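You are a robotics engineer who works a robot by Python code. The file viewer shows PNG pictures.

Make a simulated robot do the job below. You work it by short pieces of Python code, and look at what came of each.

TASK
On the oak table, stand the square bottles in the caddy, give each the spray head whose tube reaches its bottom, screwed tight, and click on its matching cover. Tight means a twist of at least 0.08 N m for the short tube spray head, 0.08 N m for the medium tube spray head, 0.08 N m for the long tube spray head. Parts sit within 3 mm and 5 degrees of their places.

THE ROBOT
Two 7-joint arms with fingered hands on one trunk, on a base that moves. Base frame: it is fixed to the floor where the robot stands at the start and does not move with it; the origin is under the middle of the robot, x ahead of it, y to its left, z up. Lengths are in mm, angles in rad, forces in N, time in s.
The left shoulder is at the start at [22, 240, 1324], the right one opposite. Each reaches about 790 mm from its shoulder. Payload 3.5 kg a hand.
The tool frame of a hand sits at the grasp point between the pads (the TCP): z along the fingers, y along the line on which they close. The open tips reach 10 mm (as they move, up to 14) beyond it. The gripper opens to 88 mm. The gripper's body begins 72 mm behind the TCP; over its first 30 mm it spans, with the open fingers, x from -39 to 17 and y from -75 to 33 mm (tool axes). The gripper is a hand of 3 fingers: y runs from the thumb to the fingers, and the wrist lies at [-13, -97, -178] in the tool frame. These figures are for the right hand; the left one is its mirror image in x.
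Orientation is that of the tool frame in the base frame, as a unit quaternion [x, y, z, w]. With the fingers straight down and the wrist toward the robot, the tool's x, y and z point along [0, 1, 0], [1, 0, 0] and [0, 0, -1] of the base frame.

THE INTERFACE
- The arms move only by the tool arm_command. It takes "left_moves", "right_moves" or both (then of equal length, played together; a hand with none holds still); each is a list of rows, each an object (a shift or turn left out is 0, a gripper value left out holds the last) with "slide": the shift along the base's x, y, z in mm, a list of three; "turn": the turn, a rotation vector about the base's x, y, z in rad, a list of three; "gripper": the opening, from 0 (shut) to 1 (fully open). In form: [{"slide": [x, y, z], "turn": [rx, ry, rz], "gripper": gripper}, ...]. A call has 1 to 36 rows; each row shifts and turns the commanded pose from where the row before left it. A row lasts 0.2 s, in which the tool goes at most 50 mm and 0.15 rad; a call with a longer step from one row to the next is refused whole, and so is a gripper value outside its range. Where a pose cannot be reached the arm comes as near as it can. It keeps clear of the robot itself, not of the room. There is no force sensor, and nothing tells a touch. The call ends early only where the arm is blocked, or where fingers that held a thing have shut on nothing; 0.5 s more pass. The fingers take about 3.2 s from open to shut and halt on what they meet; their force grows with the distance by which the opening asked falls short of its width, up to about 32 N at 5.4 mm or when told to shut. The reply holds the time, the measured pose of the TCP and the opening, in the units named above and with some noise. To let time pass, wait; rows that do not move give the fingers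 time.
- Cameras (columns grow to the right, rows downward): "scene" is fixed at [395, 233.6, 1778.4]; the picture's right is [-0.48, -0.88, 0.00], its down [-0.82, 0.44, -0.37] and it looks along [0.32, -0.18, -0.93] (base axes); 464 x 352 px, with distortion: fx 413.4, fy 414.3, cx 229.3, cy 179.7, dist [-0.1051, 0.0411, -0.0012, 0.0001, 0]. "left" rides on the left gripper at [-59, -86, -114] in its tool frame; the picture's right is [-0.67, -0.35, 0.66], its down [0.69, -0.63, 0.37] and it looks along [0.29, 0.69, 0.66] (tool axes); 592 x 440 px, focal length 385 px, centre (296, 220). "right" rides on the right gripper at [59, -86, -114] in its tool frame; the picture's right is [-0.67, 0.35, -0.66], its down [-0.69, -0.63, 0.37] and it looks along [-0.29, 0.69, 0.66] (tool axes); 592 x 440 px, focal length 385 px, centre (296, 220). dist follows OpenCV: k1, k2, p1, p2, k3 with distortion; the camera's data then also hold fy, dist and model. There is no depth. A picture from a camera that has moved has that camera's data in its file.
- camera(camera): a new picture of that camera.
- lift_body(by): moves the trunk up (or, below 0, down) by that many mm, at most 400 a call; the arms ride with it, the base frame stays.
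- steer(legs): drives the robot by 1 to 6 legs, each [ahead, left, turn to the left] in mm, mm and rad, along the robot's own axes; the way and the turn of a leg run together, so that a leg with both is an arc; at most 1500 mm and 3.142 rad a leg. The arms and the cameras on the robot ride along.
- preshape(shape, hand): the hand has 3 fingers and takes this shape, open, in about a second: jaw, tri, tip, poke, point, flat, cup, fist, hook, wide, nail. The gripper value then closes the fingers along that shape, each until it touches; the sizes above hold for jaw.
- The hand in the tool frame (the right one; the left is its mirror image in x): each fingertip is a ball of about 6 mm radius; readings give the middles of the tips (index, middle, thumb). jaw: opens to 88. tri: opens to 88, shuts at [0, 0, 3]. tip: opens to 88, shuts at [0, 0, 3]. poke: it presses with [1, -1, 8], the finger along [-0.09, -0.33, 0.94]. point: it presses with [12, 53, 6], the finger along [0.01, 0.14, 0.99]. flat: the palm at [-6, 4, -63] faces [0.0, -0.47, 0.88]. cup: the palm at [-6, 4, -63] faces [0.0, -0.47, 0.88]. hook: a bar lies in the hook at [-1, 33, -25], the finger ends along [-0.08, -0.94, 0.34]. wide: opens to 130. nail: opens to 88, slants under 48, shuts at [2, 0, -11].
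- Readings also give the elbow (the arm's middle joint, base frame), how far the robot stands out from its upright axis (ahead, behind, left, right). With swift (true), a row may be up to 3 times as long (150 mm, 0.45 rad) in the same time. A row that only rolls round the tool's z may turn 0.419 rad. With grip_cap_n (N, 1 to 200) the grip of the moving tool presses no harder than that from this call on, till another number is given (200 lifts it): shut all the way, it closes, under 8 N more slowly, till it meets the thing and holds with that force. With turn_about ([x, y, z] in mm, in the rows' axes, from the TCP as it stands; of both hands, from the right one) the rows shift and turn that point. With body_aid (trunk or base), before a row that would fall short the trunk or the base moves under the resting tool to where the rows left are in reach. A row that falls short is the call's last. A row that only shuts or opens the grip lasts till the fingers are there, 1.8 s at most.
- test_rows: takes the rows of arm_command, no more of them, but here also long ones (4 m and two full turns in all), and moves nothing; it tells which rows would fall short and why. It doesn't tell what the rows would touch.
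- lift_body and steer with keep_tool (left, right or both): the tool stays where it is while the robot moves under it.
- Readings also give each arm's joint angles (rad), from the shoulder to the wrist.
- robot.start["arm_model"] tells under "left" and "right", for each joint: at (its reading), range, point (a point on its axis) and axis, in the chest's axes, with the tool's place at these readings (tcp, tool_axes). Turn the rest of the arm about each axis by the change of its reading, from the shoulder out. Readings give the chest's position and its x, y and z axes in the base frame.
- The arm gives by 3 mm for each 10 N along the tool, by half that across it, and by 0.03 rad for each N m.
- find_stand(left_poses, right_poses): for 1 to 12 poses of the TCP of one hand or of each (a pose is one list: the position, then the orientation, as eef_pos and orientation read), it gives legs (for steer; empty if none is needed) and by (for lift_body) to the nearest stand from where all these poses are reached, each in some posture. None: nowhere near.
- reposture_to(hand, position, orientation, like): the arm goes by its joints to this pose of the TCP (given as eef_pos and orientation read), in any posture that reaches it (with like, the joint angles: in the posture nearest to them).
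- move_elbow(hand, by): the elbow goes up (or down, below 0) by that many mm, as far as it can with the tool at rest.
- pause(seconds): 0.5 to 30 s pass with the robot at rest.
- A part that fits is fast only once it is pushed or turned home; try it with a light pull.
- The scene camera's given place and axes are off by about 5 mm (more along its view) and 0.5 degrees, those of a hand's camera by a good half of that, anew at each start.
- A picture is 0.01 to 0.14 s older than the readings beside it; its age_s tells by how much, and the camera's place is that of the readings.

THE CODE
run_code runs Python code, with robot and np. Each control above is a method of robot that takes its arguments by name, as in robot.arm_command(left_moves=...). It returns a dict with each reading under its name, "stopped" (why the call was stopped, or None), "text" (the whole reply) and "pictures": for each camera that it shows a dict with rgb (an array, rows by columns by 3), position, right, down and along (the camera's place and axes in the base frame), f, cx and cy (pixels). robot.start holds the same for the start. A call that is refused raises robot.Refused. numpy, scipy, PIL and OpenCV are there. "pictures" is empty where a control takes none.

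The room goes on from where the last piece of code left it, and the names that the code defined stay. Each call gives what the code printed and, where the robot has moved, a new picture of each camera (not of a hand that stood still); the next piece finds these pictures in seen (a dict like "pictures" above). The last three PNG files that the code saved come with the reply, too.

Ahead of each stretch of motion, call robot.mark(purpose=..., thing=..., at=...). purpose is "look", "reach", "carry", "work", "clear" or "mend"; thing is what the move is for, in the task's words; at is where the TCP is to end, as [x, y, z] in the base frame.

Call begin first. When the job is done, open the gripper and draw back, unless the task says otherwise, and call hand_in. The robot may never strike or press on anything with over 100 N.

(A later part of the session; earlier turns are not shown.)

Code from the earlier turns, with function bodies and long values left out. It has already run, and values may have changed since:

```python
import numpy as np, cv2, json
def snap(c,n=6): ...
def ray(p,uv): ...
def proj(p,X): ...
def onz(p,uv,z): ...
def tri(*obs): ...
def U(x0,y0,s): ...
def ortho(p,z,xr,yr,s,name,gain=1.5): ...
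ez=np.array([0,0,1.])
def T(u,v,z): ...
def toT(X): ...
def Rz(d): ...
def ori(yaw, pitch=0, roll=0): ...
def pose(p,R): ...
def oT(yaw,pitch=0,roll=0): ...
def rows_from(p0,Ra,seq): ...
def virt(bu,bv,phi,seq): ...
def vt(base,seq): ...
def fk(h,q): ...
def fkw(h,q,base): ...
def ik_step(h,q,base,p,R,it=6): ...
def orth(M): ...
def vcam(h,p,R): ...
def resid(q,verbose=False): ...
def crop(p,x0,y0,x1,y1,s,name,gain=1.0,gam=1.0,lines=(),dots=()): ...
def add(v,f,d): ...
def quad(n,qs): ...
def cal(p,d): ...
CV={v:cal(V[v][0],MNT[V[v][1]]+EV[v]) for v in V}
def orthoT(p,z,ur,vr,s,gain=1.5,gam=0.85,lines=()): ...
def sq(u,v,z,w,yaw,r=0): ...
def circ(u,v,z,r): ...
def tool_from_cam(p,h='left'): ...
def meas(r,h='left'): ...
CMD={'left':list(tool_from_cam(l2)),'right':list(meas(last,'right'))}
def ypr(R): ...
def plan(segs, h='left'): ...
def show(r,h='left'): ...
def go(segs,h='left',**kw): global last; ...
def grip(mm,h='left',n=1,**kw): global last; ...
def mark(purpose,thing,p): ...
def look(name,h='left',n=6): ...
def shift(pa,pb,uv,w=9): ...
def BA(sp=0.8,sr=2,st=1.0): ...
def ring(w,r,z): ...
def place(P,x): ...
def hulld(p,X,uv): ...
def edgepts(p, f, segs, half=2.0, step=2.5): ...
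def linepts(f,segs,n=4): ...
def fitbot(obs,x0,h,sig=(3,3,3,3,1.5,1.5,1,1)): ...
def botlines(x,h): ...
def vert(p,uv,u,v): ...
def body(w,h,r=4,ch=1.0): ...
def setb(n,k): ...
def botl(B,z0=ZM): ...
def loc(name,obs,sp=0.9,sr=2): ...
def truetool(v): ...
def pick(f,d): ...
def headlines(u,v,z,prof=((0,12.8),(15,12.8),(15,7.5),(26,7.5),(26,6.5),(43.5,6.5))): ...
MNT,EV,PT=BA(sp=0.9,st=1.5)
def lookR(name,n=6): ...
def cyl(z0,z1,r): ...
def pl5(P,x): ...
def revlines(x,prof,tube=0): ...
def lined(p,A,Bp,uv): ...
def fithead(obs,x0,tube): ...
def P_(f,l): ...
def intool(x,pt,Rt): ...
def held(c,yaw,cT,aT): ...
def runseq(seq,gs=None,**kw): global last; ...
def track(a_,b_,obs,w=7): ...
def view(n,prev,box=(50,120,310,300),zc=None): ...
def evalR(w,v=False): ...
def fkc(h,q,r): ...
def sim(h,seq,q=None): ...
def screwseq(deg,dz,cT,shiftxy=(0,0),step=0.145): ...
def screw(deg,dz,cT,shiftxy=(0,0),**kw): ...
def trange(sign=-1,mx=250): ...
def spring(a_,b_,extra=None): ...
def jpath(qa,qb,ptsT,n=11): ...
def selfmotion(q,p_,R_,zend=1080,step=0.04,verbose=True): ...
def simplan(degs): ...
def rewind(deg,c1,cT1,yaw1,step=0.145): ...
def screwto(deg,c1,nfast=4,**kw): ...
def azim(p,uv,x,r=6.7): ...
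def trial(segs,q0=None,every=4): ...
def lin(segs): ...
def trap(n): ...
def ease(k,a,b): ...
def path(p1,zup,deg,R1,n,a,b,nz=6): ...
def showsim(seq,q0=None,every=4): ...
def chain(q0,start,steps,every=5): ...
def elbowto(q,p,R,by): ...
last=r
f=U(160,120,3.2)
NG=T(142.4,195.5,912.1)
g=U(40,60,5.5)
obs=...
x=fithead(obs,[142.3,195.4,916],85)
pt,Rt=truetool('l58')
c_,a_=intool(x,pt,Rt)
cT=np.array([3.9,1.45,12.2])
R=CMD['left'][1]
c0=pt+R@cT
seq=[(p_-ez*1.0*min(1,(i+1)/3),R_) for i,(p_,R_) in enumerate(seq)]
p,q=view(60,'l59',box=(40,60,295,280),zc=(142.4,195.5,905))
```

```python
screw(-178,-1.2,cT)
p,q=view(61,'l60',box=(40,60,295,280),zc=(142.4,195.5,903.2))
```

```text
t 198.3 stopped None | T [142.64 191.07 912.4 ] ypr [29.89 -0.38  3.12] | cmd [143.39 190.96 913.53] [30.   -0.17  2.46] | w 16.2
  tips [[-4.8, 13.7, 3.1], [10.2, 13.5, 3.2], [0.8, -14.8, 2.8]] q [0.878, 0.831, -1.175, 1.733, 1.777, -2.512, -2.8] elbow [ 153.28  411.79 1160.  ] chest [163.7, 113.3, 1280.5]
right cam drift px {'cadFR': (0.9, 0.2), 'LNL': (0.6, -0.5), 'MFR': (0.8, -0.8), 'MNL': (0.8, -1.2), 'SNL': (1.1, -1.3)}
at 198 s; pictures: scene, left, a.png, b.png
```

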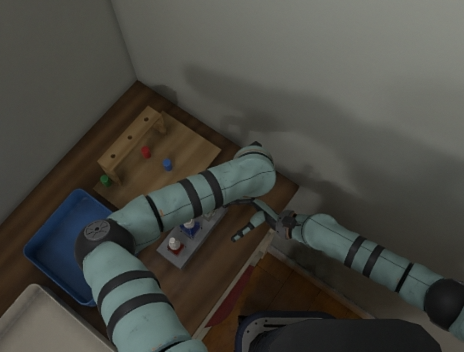

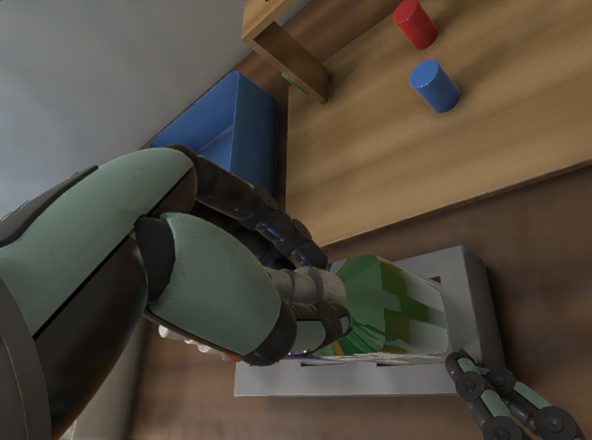

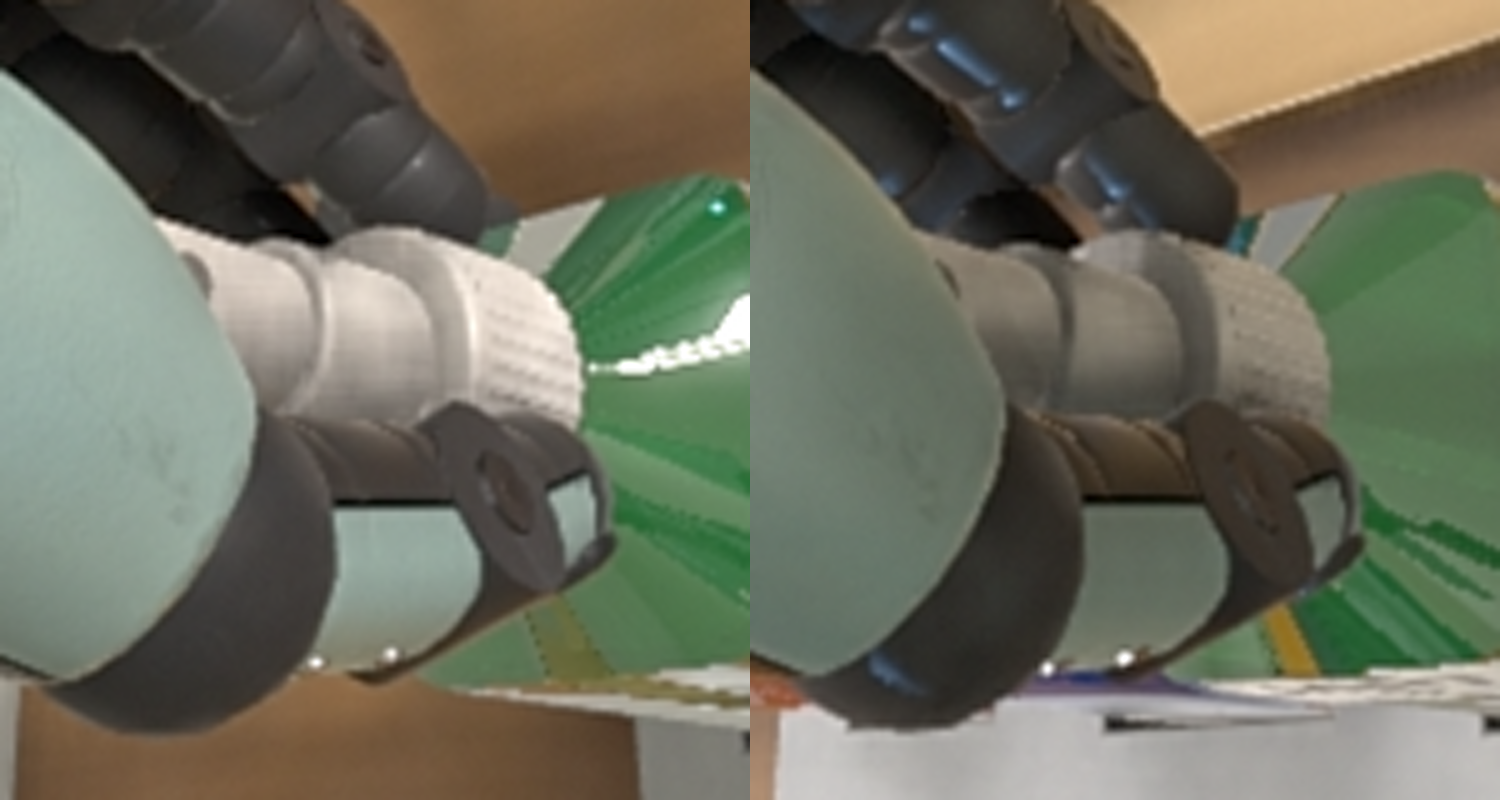

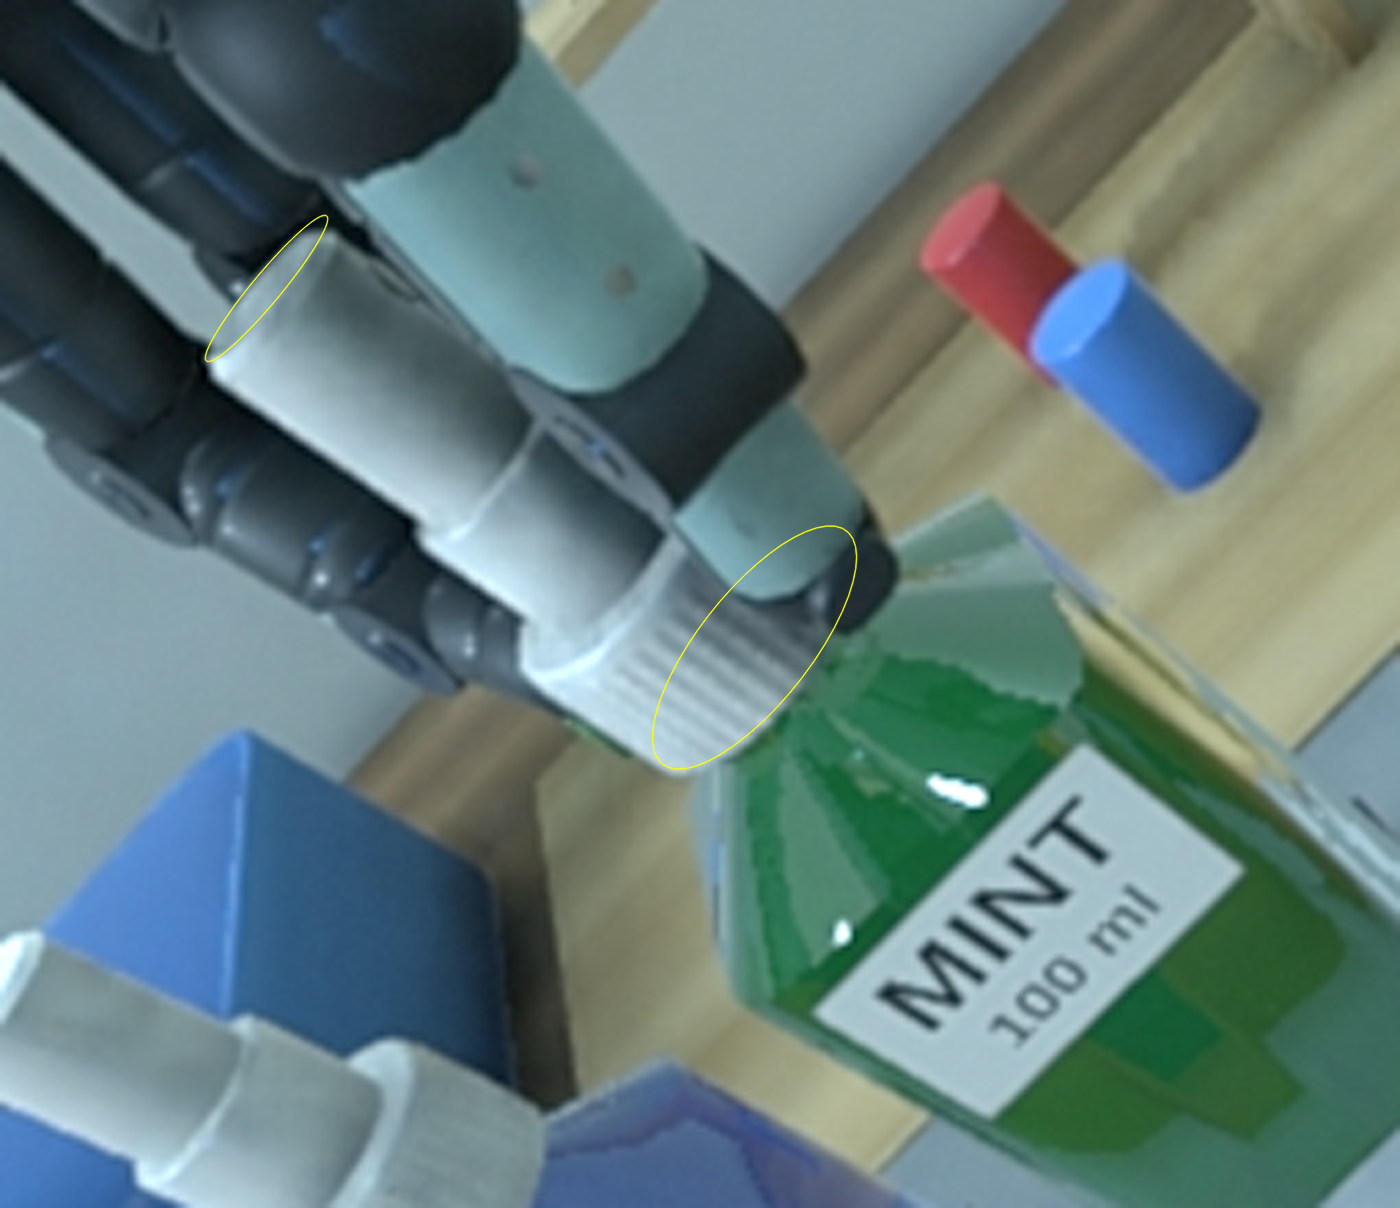

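```python
p0,Ra=CMD['left']
runseq([(p0+ez*0.5,Ra),(p0+ez*1,Ra),(p0+ez*1,Ra)],[31,31,31])
cT1=np.array([1.9,0.6,11.0])
seq=rewind(222,T(142.4,195.5,903.0),cT1,-108)
rs=sim('left',seq);print(rs[-1],max(o[0][5] for o in rs))
assert max(o[0][5] for o in rs)<-0.3
runseq(seq);cT=cT1
p,q=view(62,'l61',box=(40,60,295,280),zc=(142.4,195.5,902.8))
crop(p,160,120,592,440,3.2,'c.png',1.8,0.85,dots=[np.array([PT[k] for k in PT if 'neck' not in k])])
for k,v in PT.items():
    uv=np.ravel(proj(p,v))
    if 0<uv[0]<592 and 0<uv[1]<440: print(k,uv)
```

```text
t 200.1 stopped None | T [142.56 190.44 914.7 ] ypr [30.   -0.42  2.87] | cmd [143.39 190.96 914.53] [30.   -0.17  2.46] | w 29.7
  tips [[-5.1, 21.0, 2.7], [9.1, 21.3, 3.6], [0.0, -21.8, 2.9]] q [0.88, 0.831, -1.176, 1.731, 1.778, -2.512, -2.798] elbow [ 154.77  409.54 1160.  ] chest [163.7, 113.3, 1280.4]
(array([ 0.84,  1.34, -1.37,  1.82,  1.72, -0.46, -0.3 ]), array([ 185.87,  526.76, 1246.98]), array([ 182.82,  284.87, 1091.86])) -0.4631276306168991
t 206.2 stopped None | T [140.25 195.62 913.9 ] ypr [-107.96   -0.11    0.12] | cmd [140.78 196.66 914.  ] [-108.   -0.    0.] | w 29.7
  tips [[-5.1, 21.0, 2.7], [9.1, 21.3, 3.6], [0.0, -21.8, 2.9]] q [0.881, 1.339, -1.407, 1.833, 1.696, -0.449, -0.264] elbow [ 186.12  523.14 1249.9 ] chest [163.2, 114.8, 1280.2]
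right cam drift px {'cadFR': (1.8, -0.3), 'LNL': (1.5, -0.2), 'MFR': (1.6, -1.1), 'MNL': (1.7, -1.3), 'SNL': (1.9, -1.5)}
LFL [416.4  389.41]
LFR [360.44 336.63]
LNL [464.27 318.66]
LNR [400.5  275.65]
MFR [454.43 416.63]
MNL [588.47 413.33]
MNR [499.3  351.07]
blueneck [155.4  372.04]
blueneck2 [457.17 407.33]
cadFR [333.14 341.3 ]
cadNR [396.32 244.52]
cadNRb [418.54 259.14]
matNR [245.57 295.79]
redneck [123.52 394.07]
at 206 s; pictures: scene, left, a.png, b.png, c.png
```

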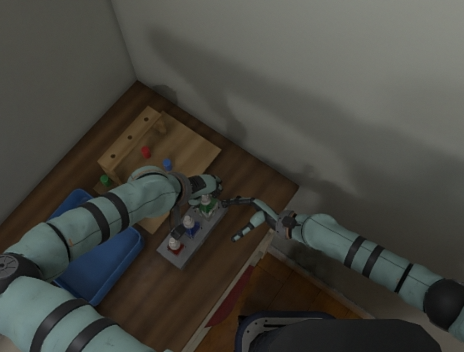

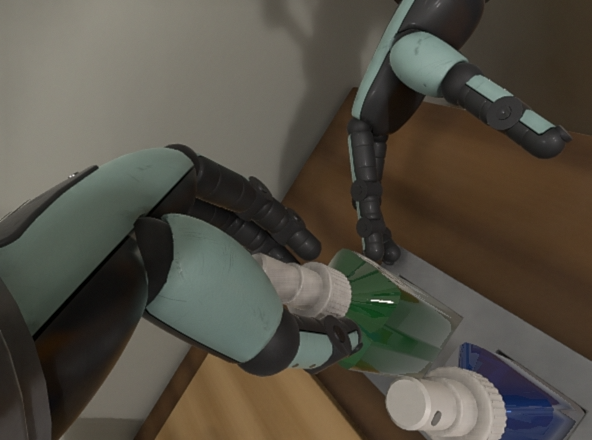

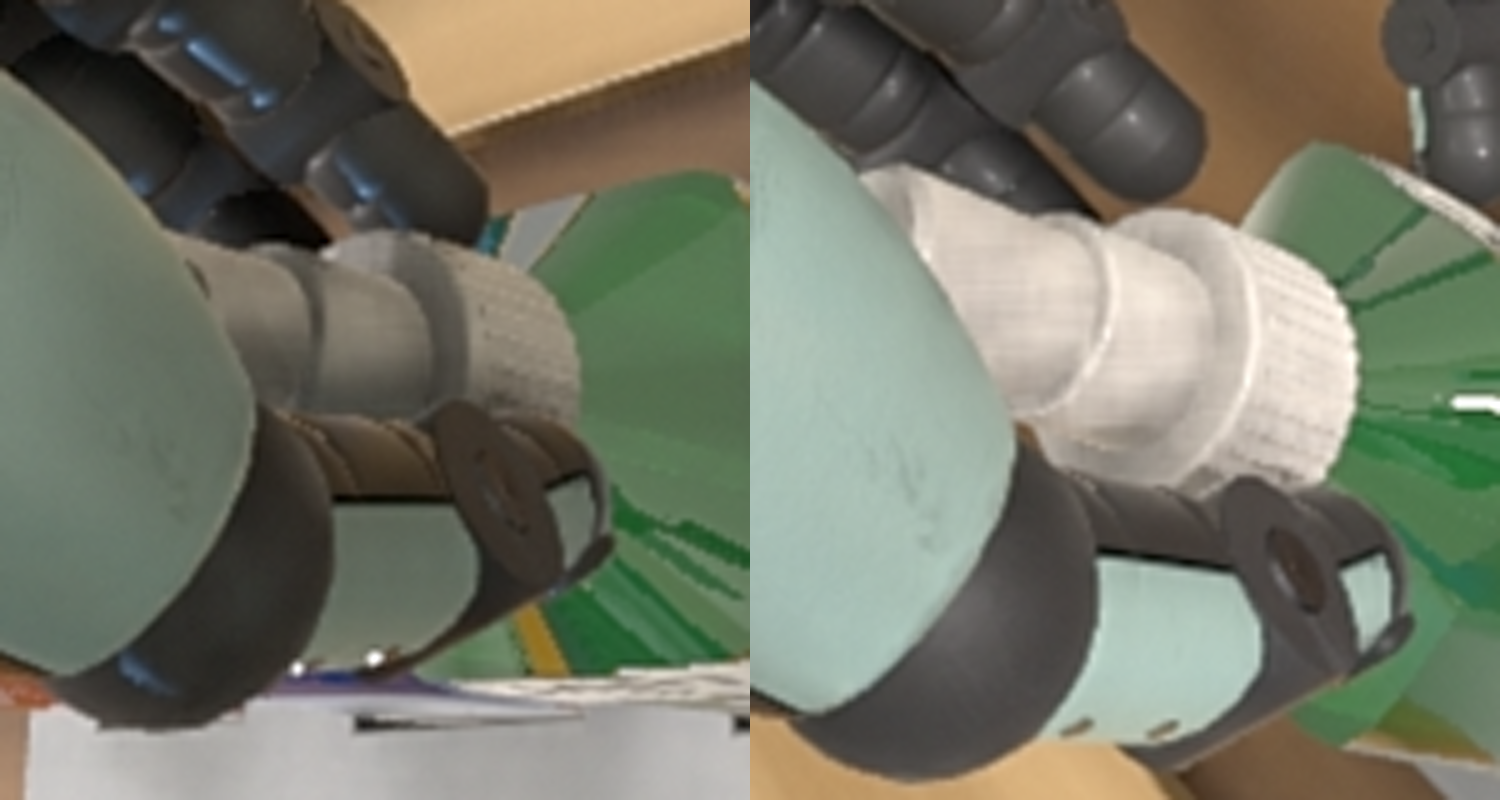

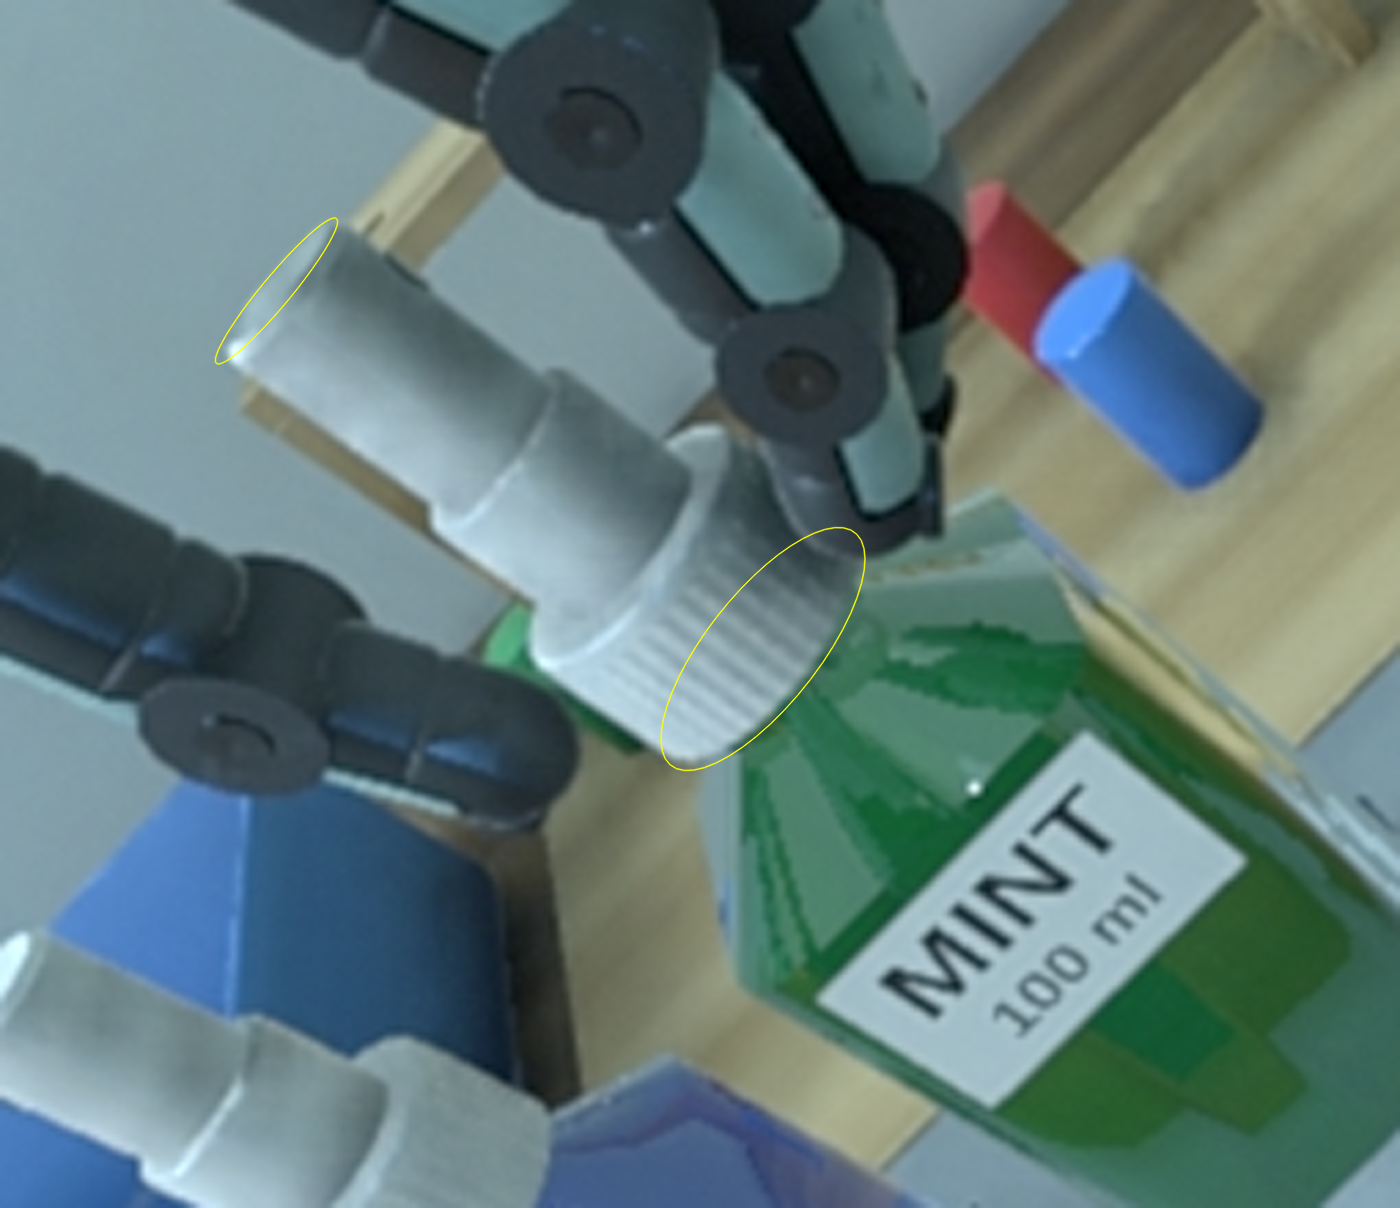

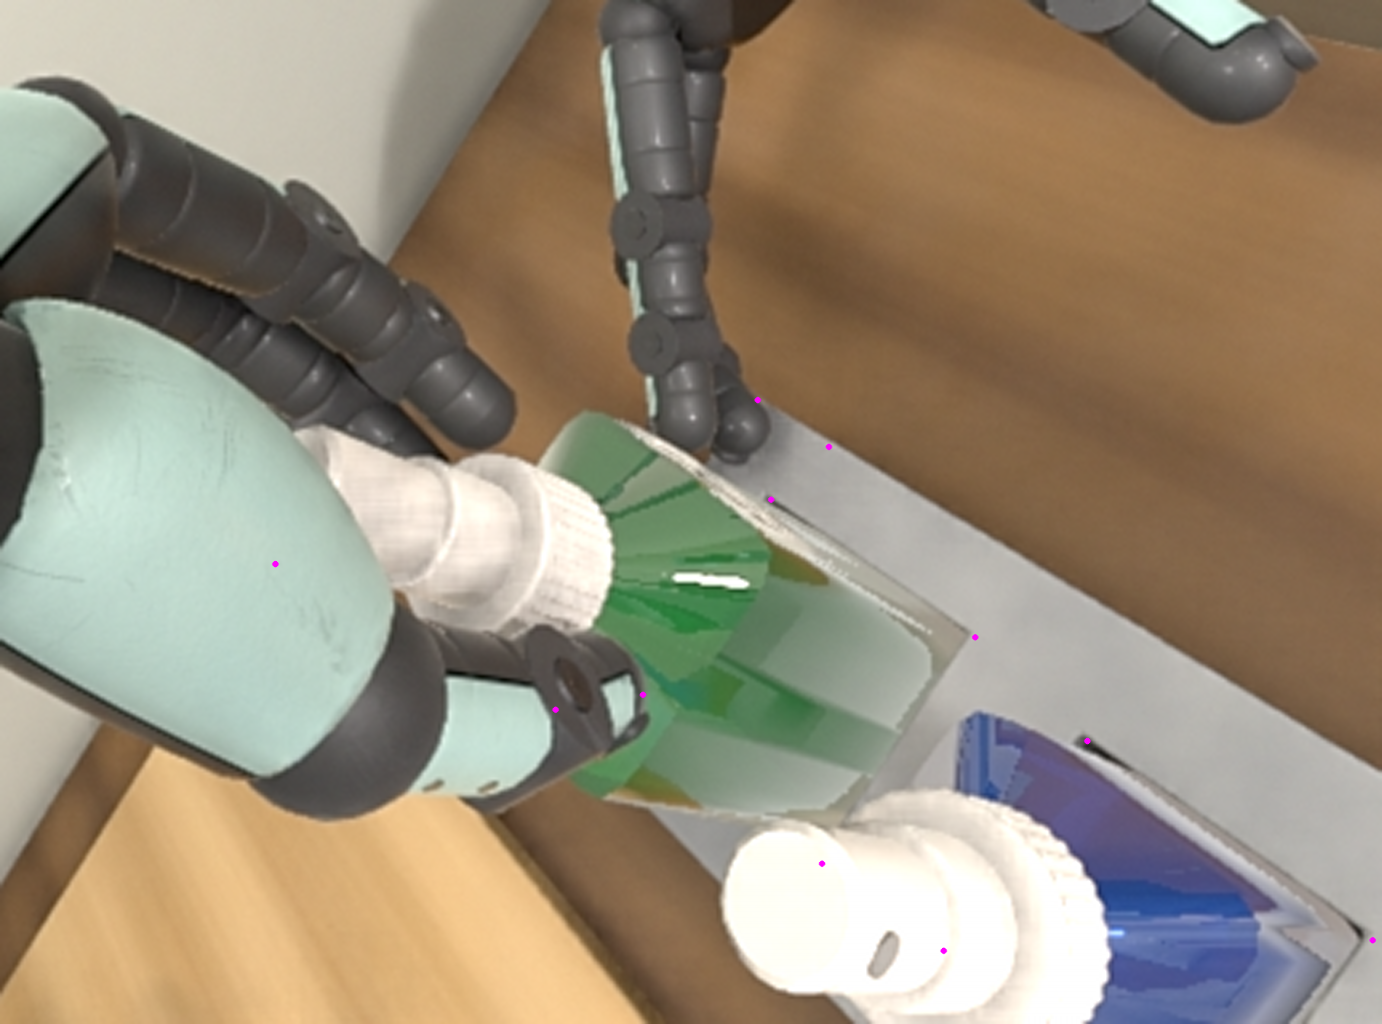

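```python
g=U(40,60,1400/255);f=U(160,120,3.2)
p=loc('l62',pick(f,{'LNL':(971,633),'LNR':(769,494),'MNR':(1083,734),'MNL':(1366,933),'cadNR':(758,396)}),sp=1.5,sr=4)
q=CV['r62']
obs=[('collar',p,[f(*a) for a in[(495,453),(545,470),(590,497),(610,535),(613,575),(603,610)]]),
('act',p,[f(*a) for a in[(320,426),(360,441),(400,455)]]),
('collar',q,[g(*a) for a in[(534,660),(580,698),(640,742),(690,763),(750,735),(810,668),(850,600),(715,424)]]),
('act',q,[g(*a) for a in[(226,358),(300,412),(400,483),(345,226),(450,305),(520,358),(280,275)]])]
x=fithead(obs,[142.3,195.4,903],85);xG=x
pt,Rt=truetool('l62');c_,a_=intool(x,pt,Rt);print(toT(pt),ypr(Rt),c_,np.degrees(a_[:2]),azim(q,g(405,272),x))
```

```text
l62 loc [ 0.22  0.46 -0.72 -1.51 -0.92 -1.82] rms 0.27
head u v z tu tv rc ra L [143.05 195.2  902.58  -0.35   0.45  11.9    6.39  85.  ] sd [0.23 0.16 0.1  0.3  0.41 0.11 0.07 0.6 ] rms 0.66
[141.69 196.4  915.37] [-107.65   -0.05   -0.02] [ 1.66  0.75 12.79] [-0.31  0.52] (np.float64(-98.4), np.float64(38.4))
at 206 s; pictures: none, as the robot has not moved
```

```python
CMD['left']=[pt,CMD['left'][1]];R=CMD['left'][1];cT=np.array([1.75,0.75,10.8]);cG=T(142.9,195.3,902.6)
go([dict(p=cG-R@cT,n=2,g=0)],grip_cap_n=14)
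if last['left_opening' if 'left_opening' in last else [k for k in last if k.startswith('left') and ('open' in k or 'width' in k or 'grip' in k)][0]] is not None: grip(0,grip_cap_n=14)
look('l63')
screwto(-110,cG-ez*1.2)
p,q=view(64,'l63',box=(40,60,295,280),zc=(142.9,195.3,902))
```

```text
t 207.1 stopped None | T [141.68 195.84 913.  ] ypr [-107.96   -0.11    0.12] | cmd [141.47 196.55 913.4 ] [-108.   -0.    0.] | w 18.4
  tips [[-5.2, 15.1, 4.6], [9.8, 14.8, 4.3], [0.1, -17.7, 2.9]] q [0.878, 1.337, -1.403, 1.827, 1.703, -0.449, -0.274] elbow [ 189.28  521.87 1248.3 ] chest [162.9, 114.8, 1280.3]
t 207.8 stopped None | T [141.32 196.01 912.7 ] ypr [-107.96   -0.11    0.12] | cmd [141.47 196.55 913.4 ] [-108.   -0.    0.] | w 16.7
  tips [[-5.2, 14.5, 3.4], [10.6, 13.4, 3.8], [-1.0, -15.2, 1.2]] q [0.876, 1.337, -1.405, 1.827, 1.698, -0.447, -0.271] elbow [ 189.28  521.87 1248.3 ] chest [163.0, 114.9, 1280.3]
t 211.3 stopped None | T [144.22 194.19 912.4 ] ypr [141.79  -0.29   0.38] | cmd [144.57 196.22 912.2 ] [142.  -0.   0.] | w 16.3
  tips [[-4.9, 13.0, 2.6], [9.1, 14.0, 4.4], [0.0, -14.7, 2.0]] q [1.042, 0.867, -1.299, 1.192, 2.555, -2.028, -1.703] elbow [ 164.36  388.19 1196.6 ] chest [163.3, 113.9, 1279.7]
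right cam drift px {'cadFR': (0.9, 0.3), 'LNL': (0.7, 0.0), 'MFR': (1.0, -0.4), 'MNL': (0.8, -0.9), 'SNL': (1.1, -1.1)}
at 211 s; pictures: scene, left, a.png, b.png
```

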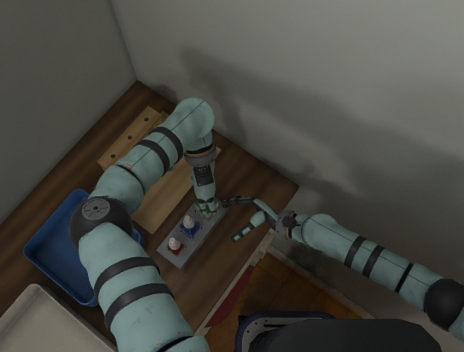

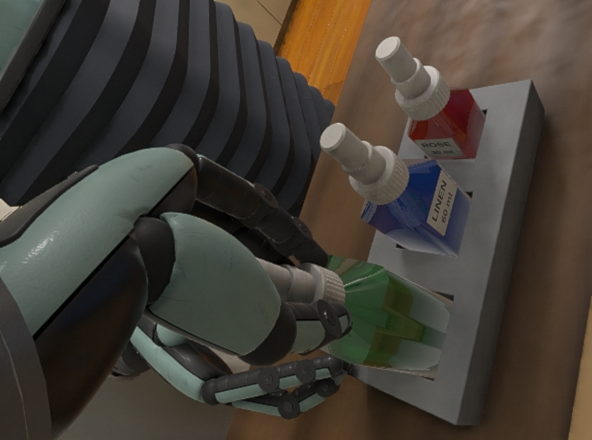

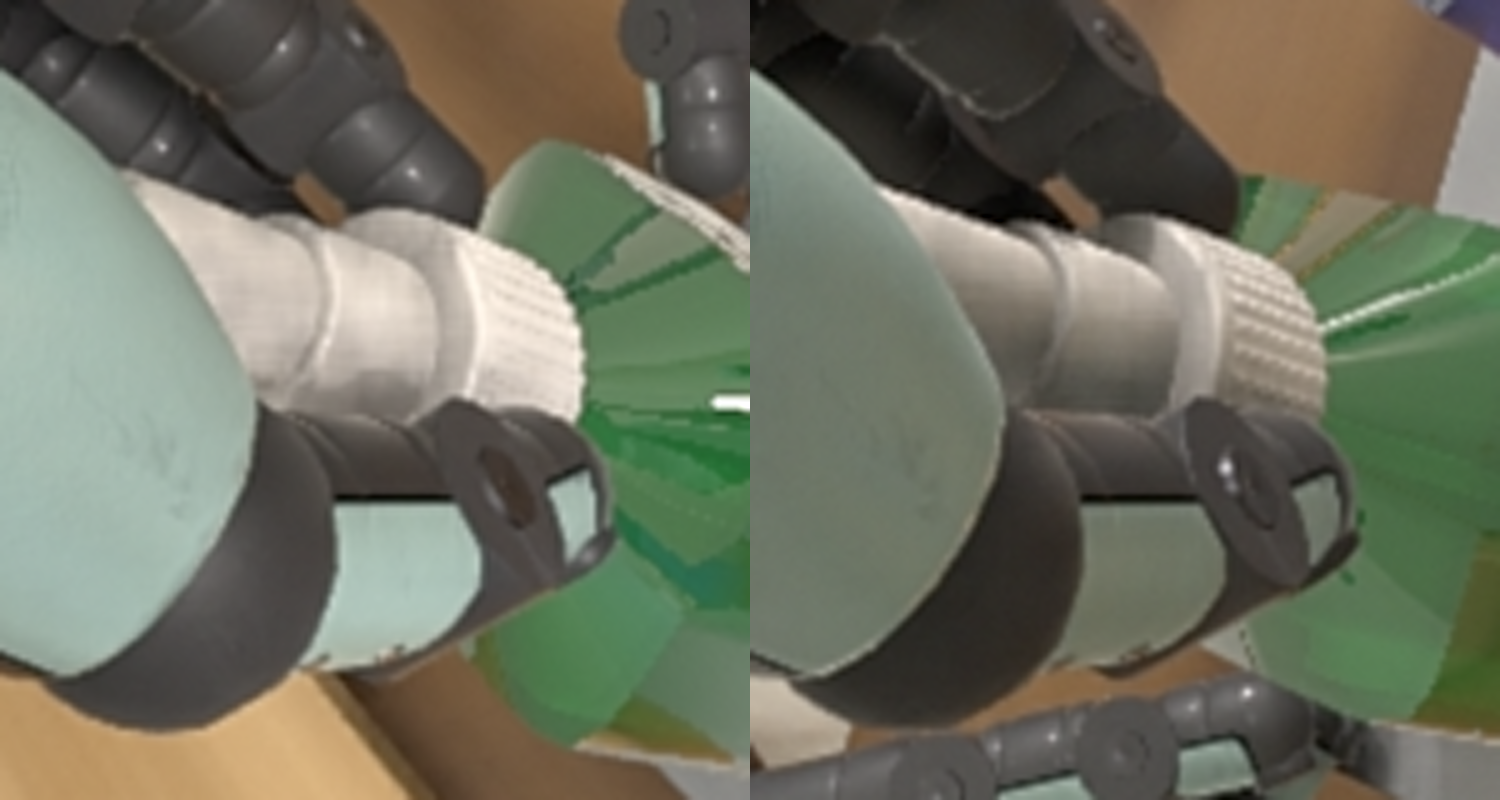

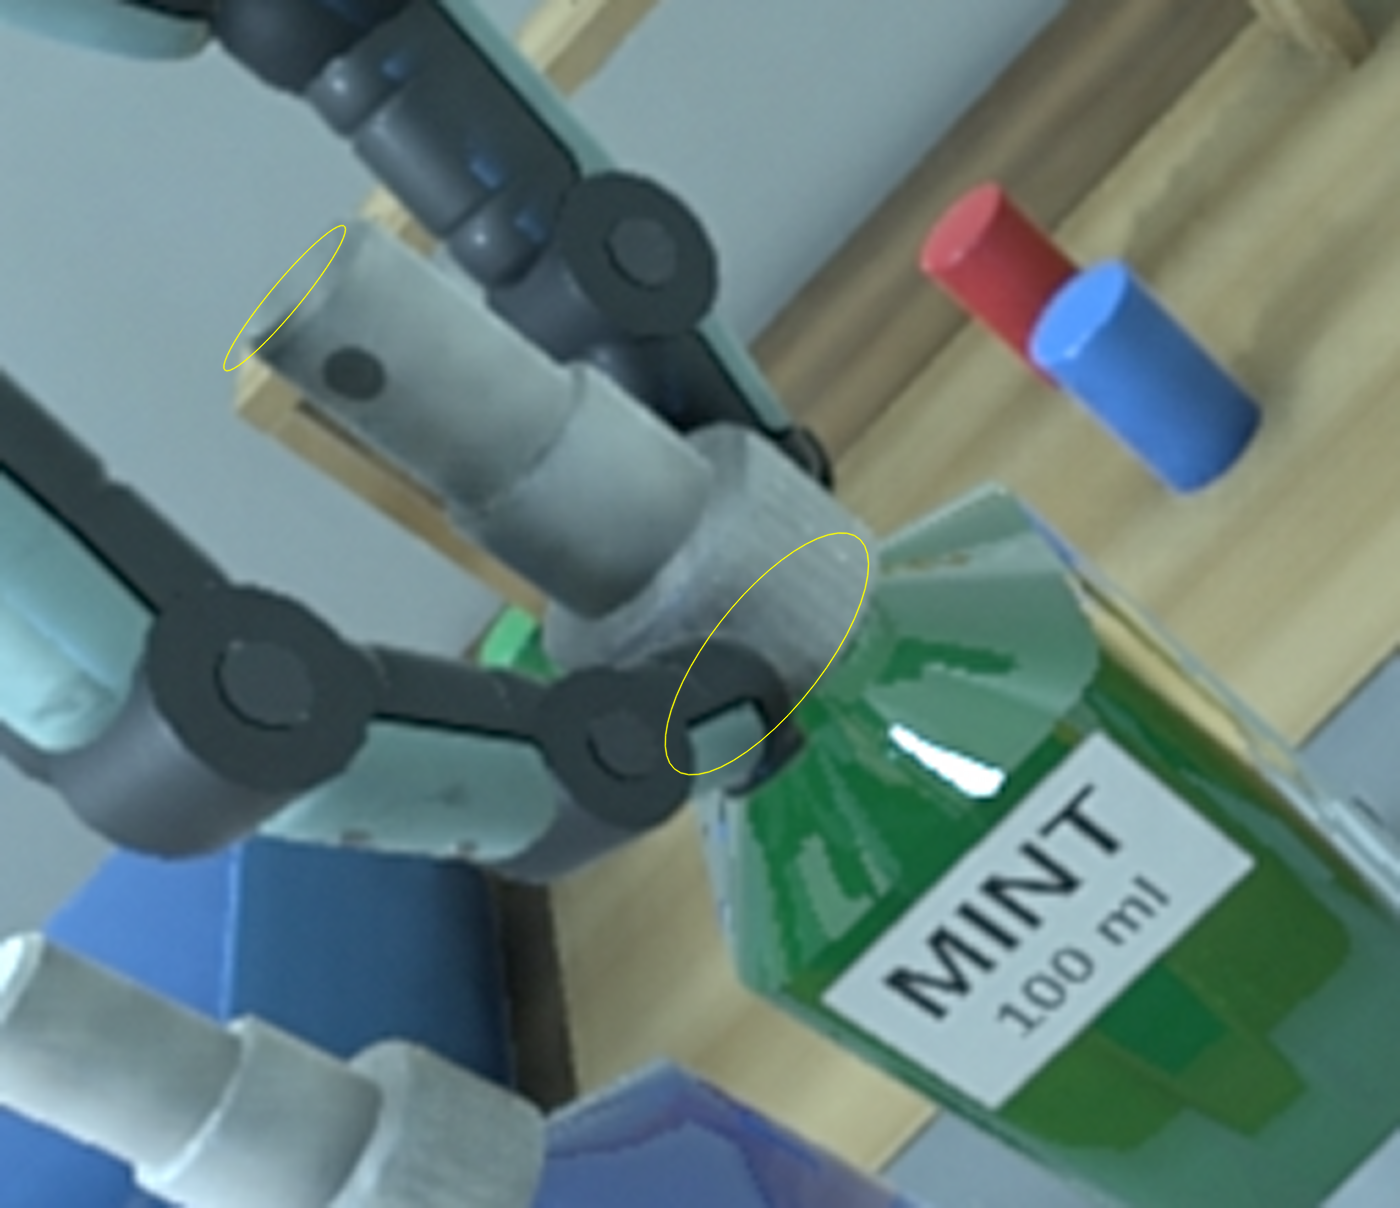

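```python
seq=screwseq(-70,-0.5,cT,shiftxy=(0,0.7),step=0.13)
runseq(seq,[0]*len(seq),grip_cap_n=19)
p,q=view(65,'l64',box=(40,60,295,280),zc=(142.9,195.3,901.5))
```

```text
t 214.0 stopped None | T [142.82 194.97 910.8 ] ypr [72.15 -0.31  0.48] | cmd [144.33 194.75 911.7 ] [72. -0.  0.] | w 16.4
  tips [[-5.7, 13.1, 2.8], [9.2, 14.4, 3.8], [-1.9, -14.2, 2.9]] q [1.065, 0.794, -1.358, 1.461, 2.196, -2.384, -2.257] elbow [ 152.57  369.32 1195.  ] chest [163.9, 113.9, 1281.5]
right cam drift px {'cadFR': (1.4, 0.0), 'LNL': (1.0, -0.7), 'MFR': (1.2, -0.9), 'MNL': (1.4, -1.6), 'SNL': (1.7, -1.7)}
at 214 s; pictures: scene, left, a.png, b.png
```

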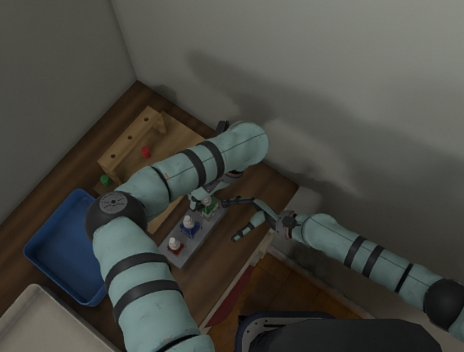

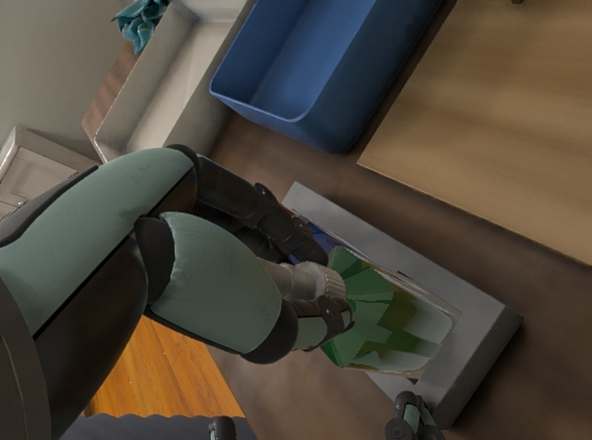

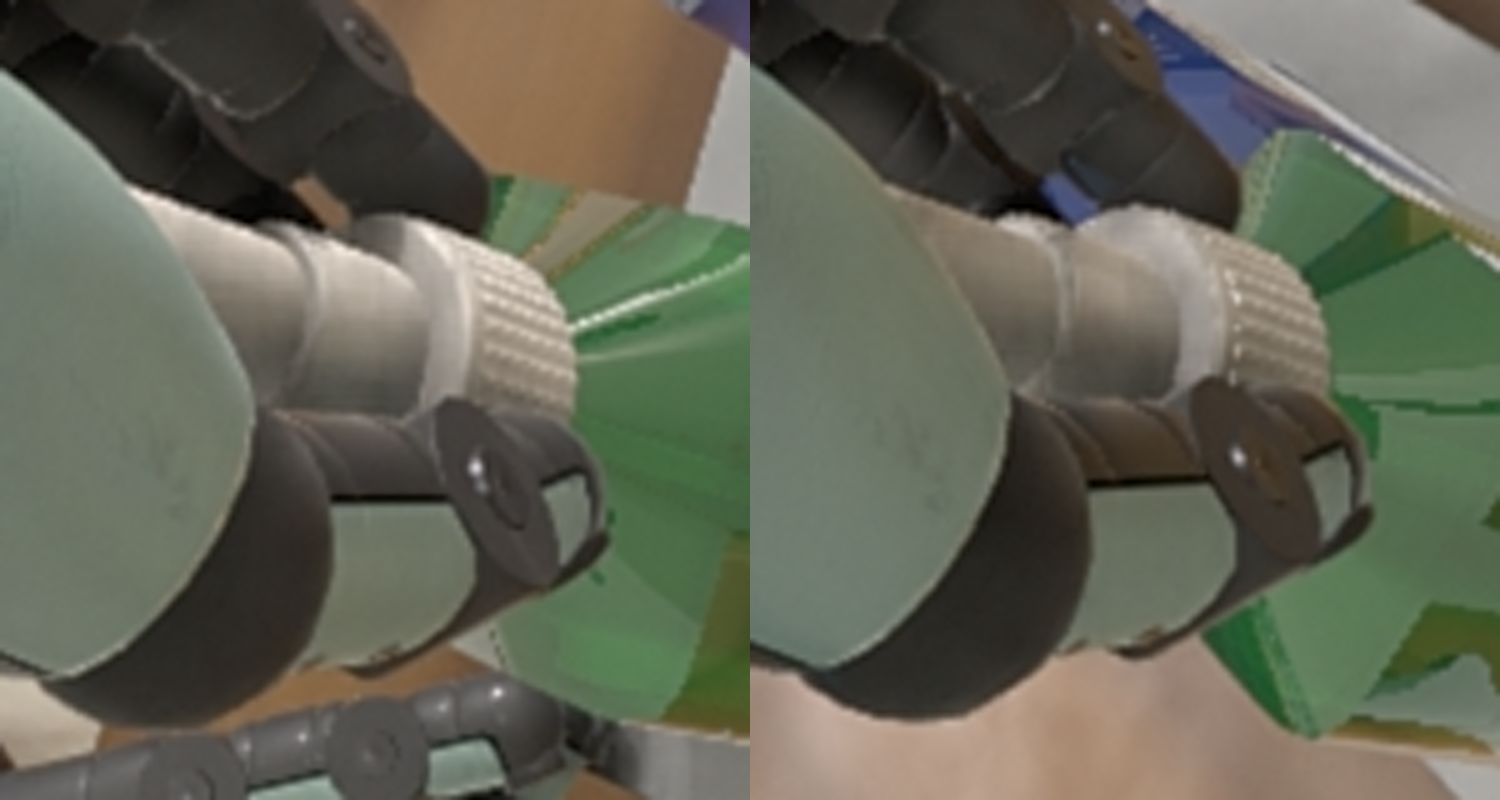

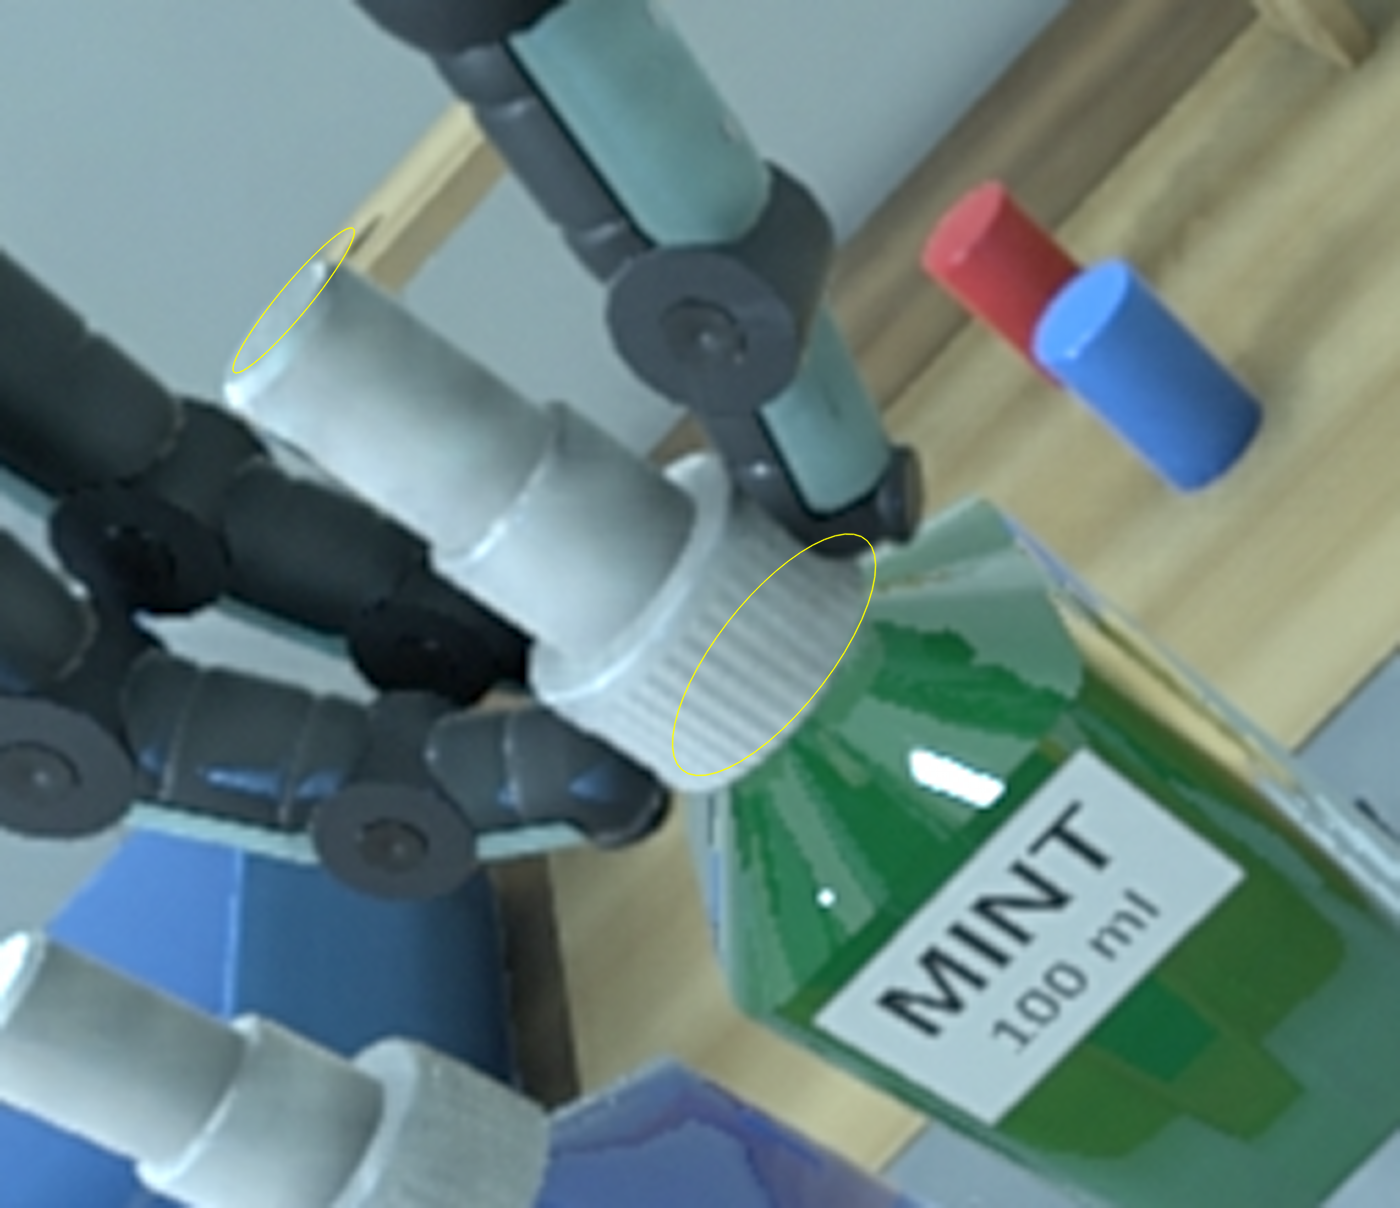

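```python
runseq(screwseq(-20,0,cT,shiftxy=(0.3,-0.5),step=0.1))
p,q=view(66,'l65',box=(40,60,295,280),zc=(142.9,195.3,901.5))
```

```text
t 215.5 stopped None | T [142.91 193.04 911.2 ] ypr [52.3  -0.04  0.34] | cmd [144.12 193.83 911.7 ] [52.  0. -0.] | w 14.7
  tips [[-5.4, 13.3, 2.9], [10.2, 14.3, 3.2], [-2.5, -13.0, 1.7]] q [1.011, 0.813, -1.323, 1.6, 2.002, -2.435, -2.461] elbow [ 153.73  379.28 1185.9 ] chest [163.8, 113.9, 1281.5]
right cam drift px {'cadFR': (1.0, 0.1), 'LNL': (0.8, -0.2), 'MFR': (1.0, -0.8), 'MNL': (1.2, -1.4), 'SNL': (1.4, -1.5)}
at 215 s; pictures: scene, left, a.png, b.png
```

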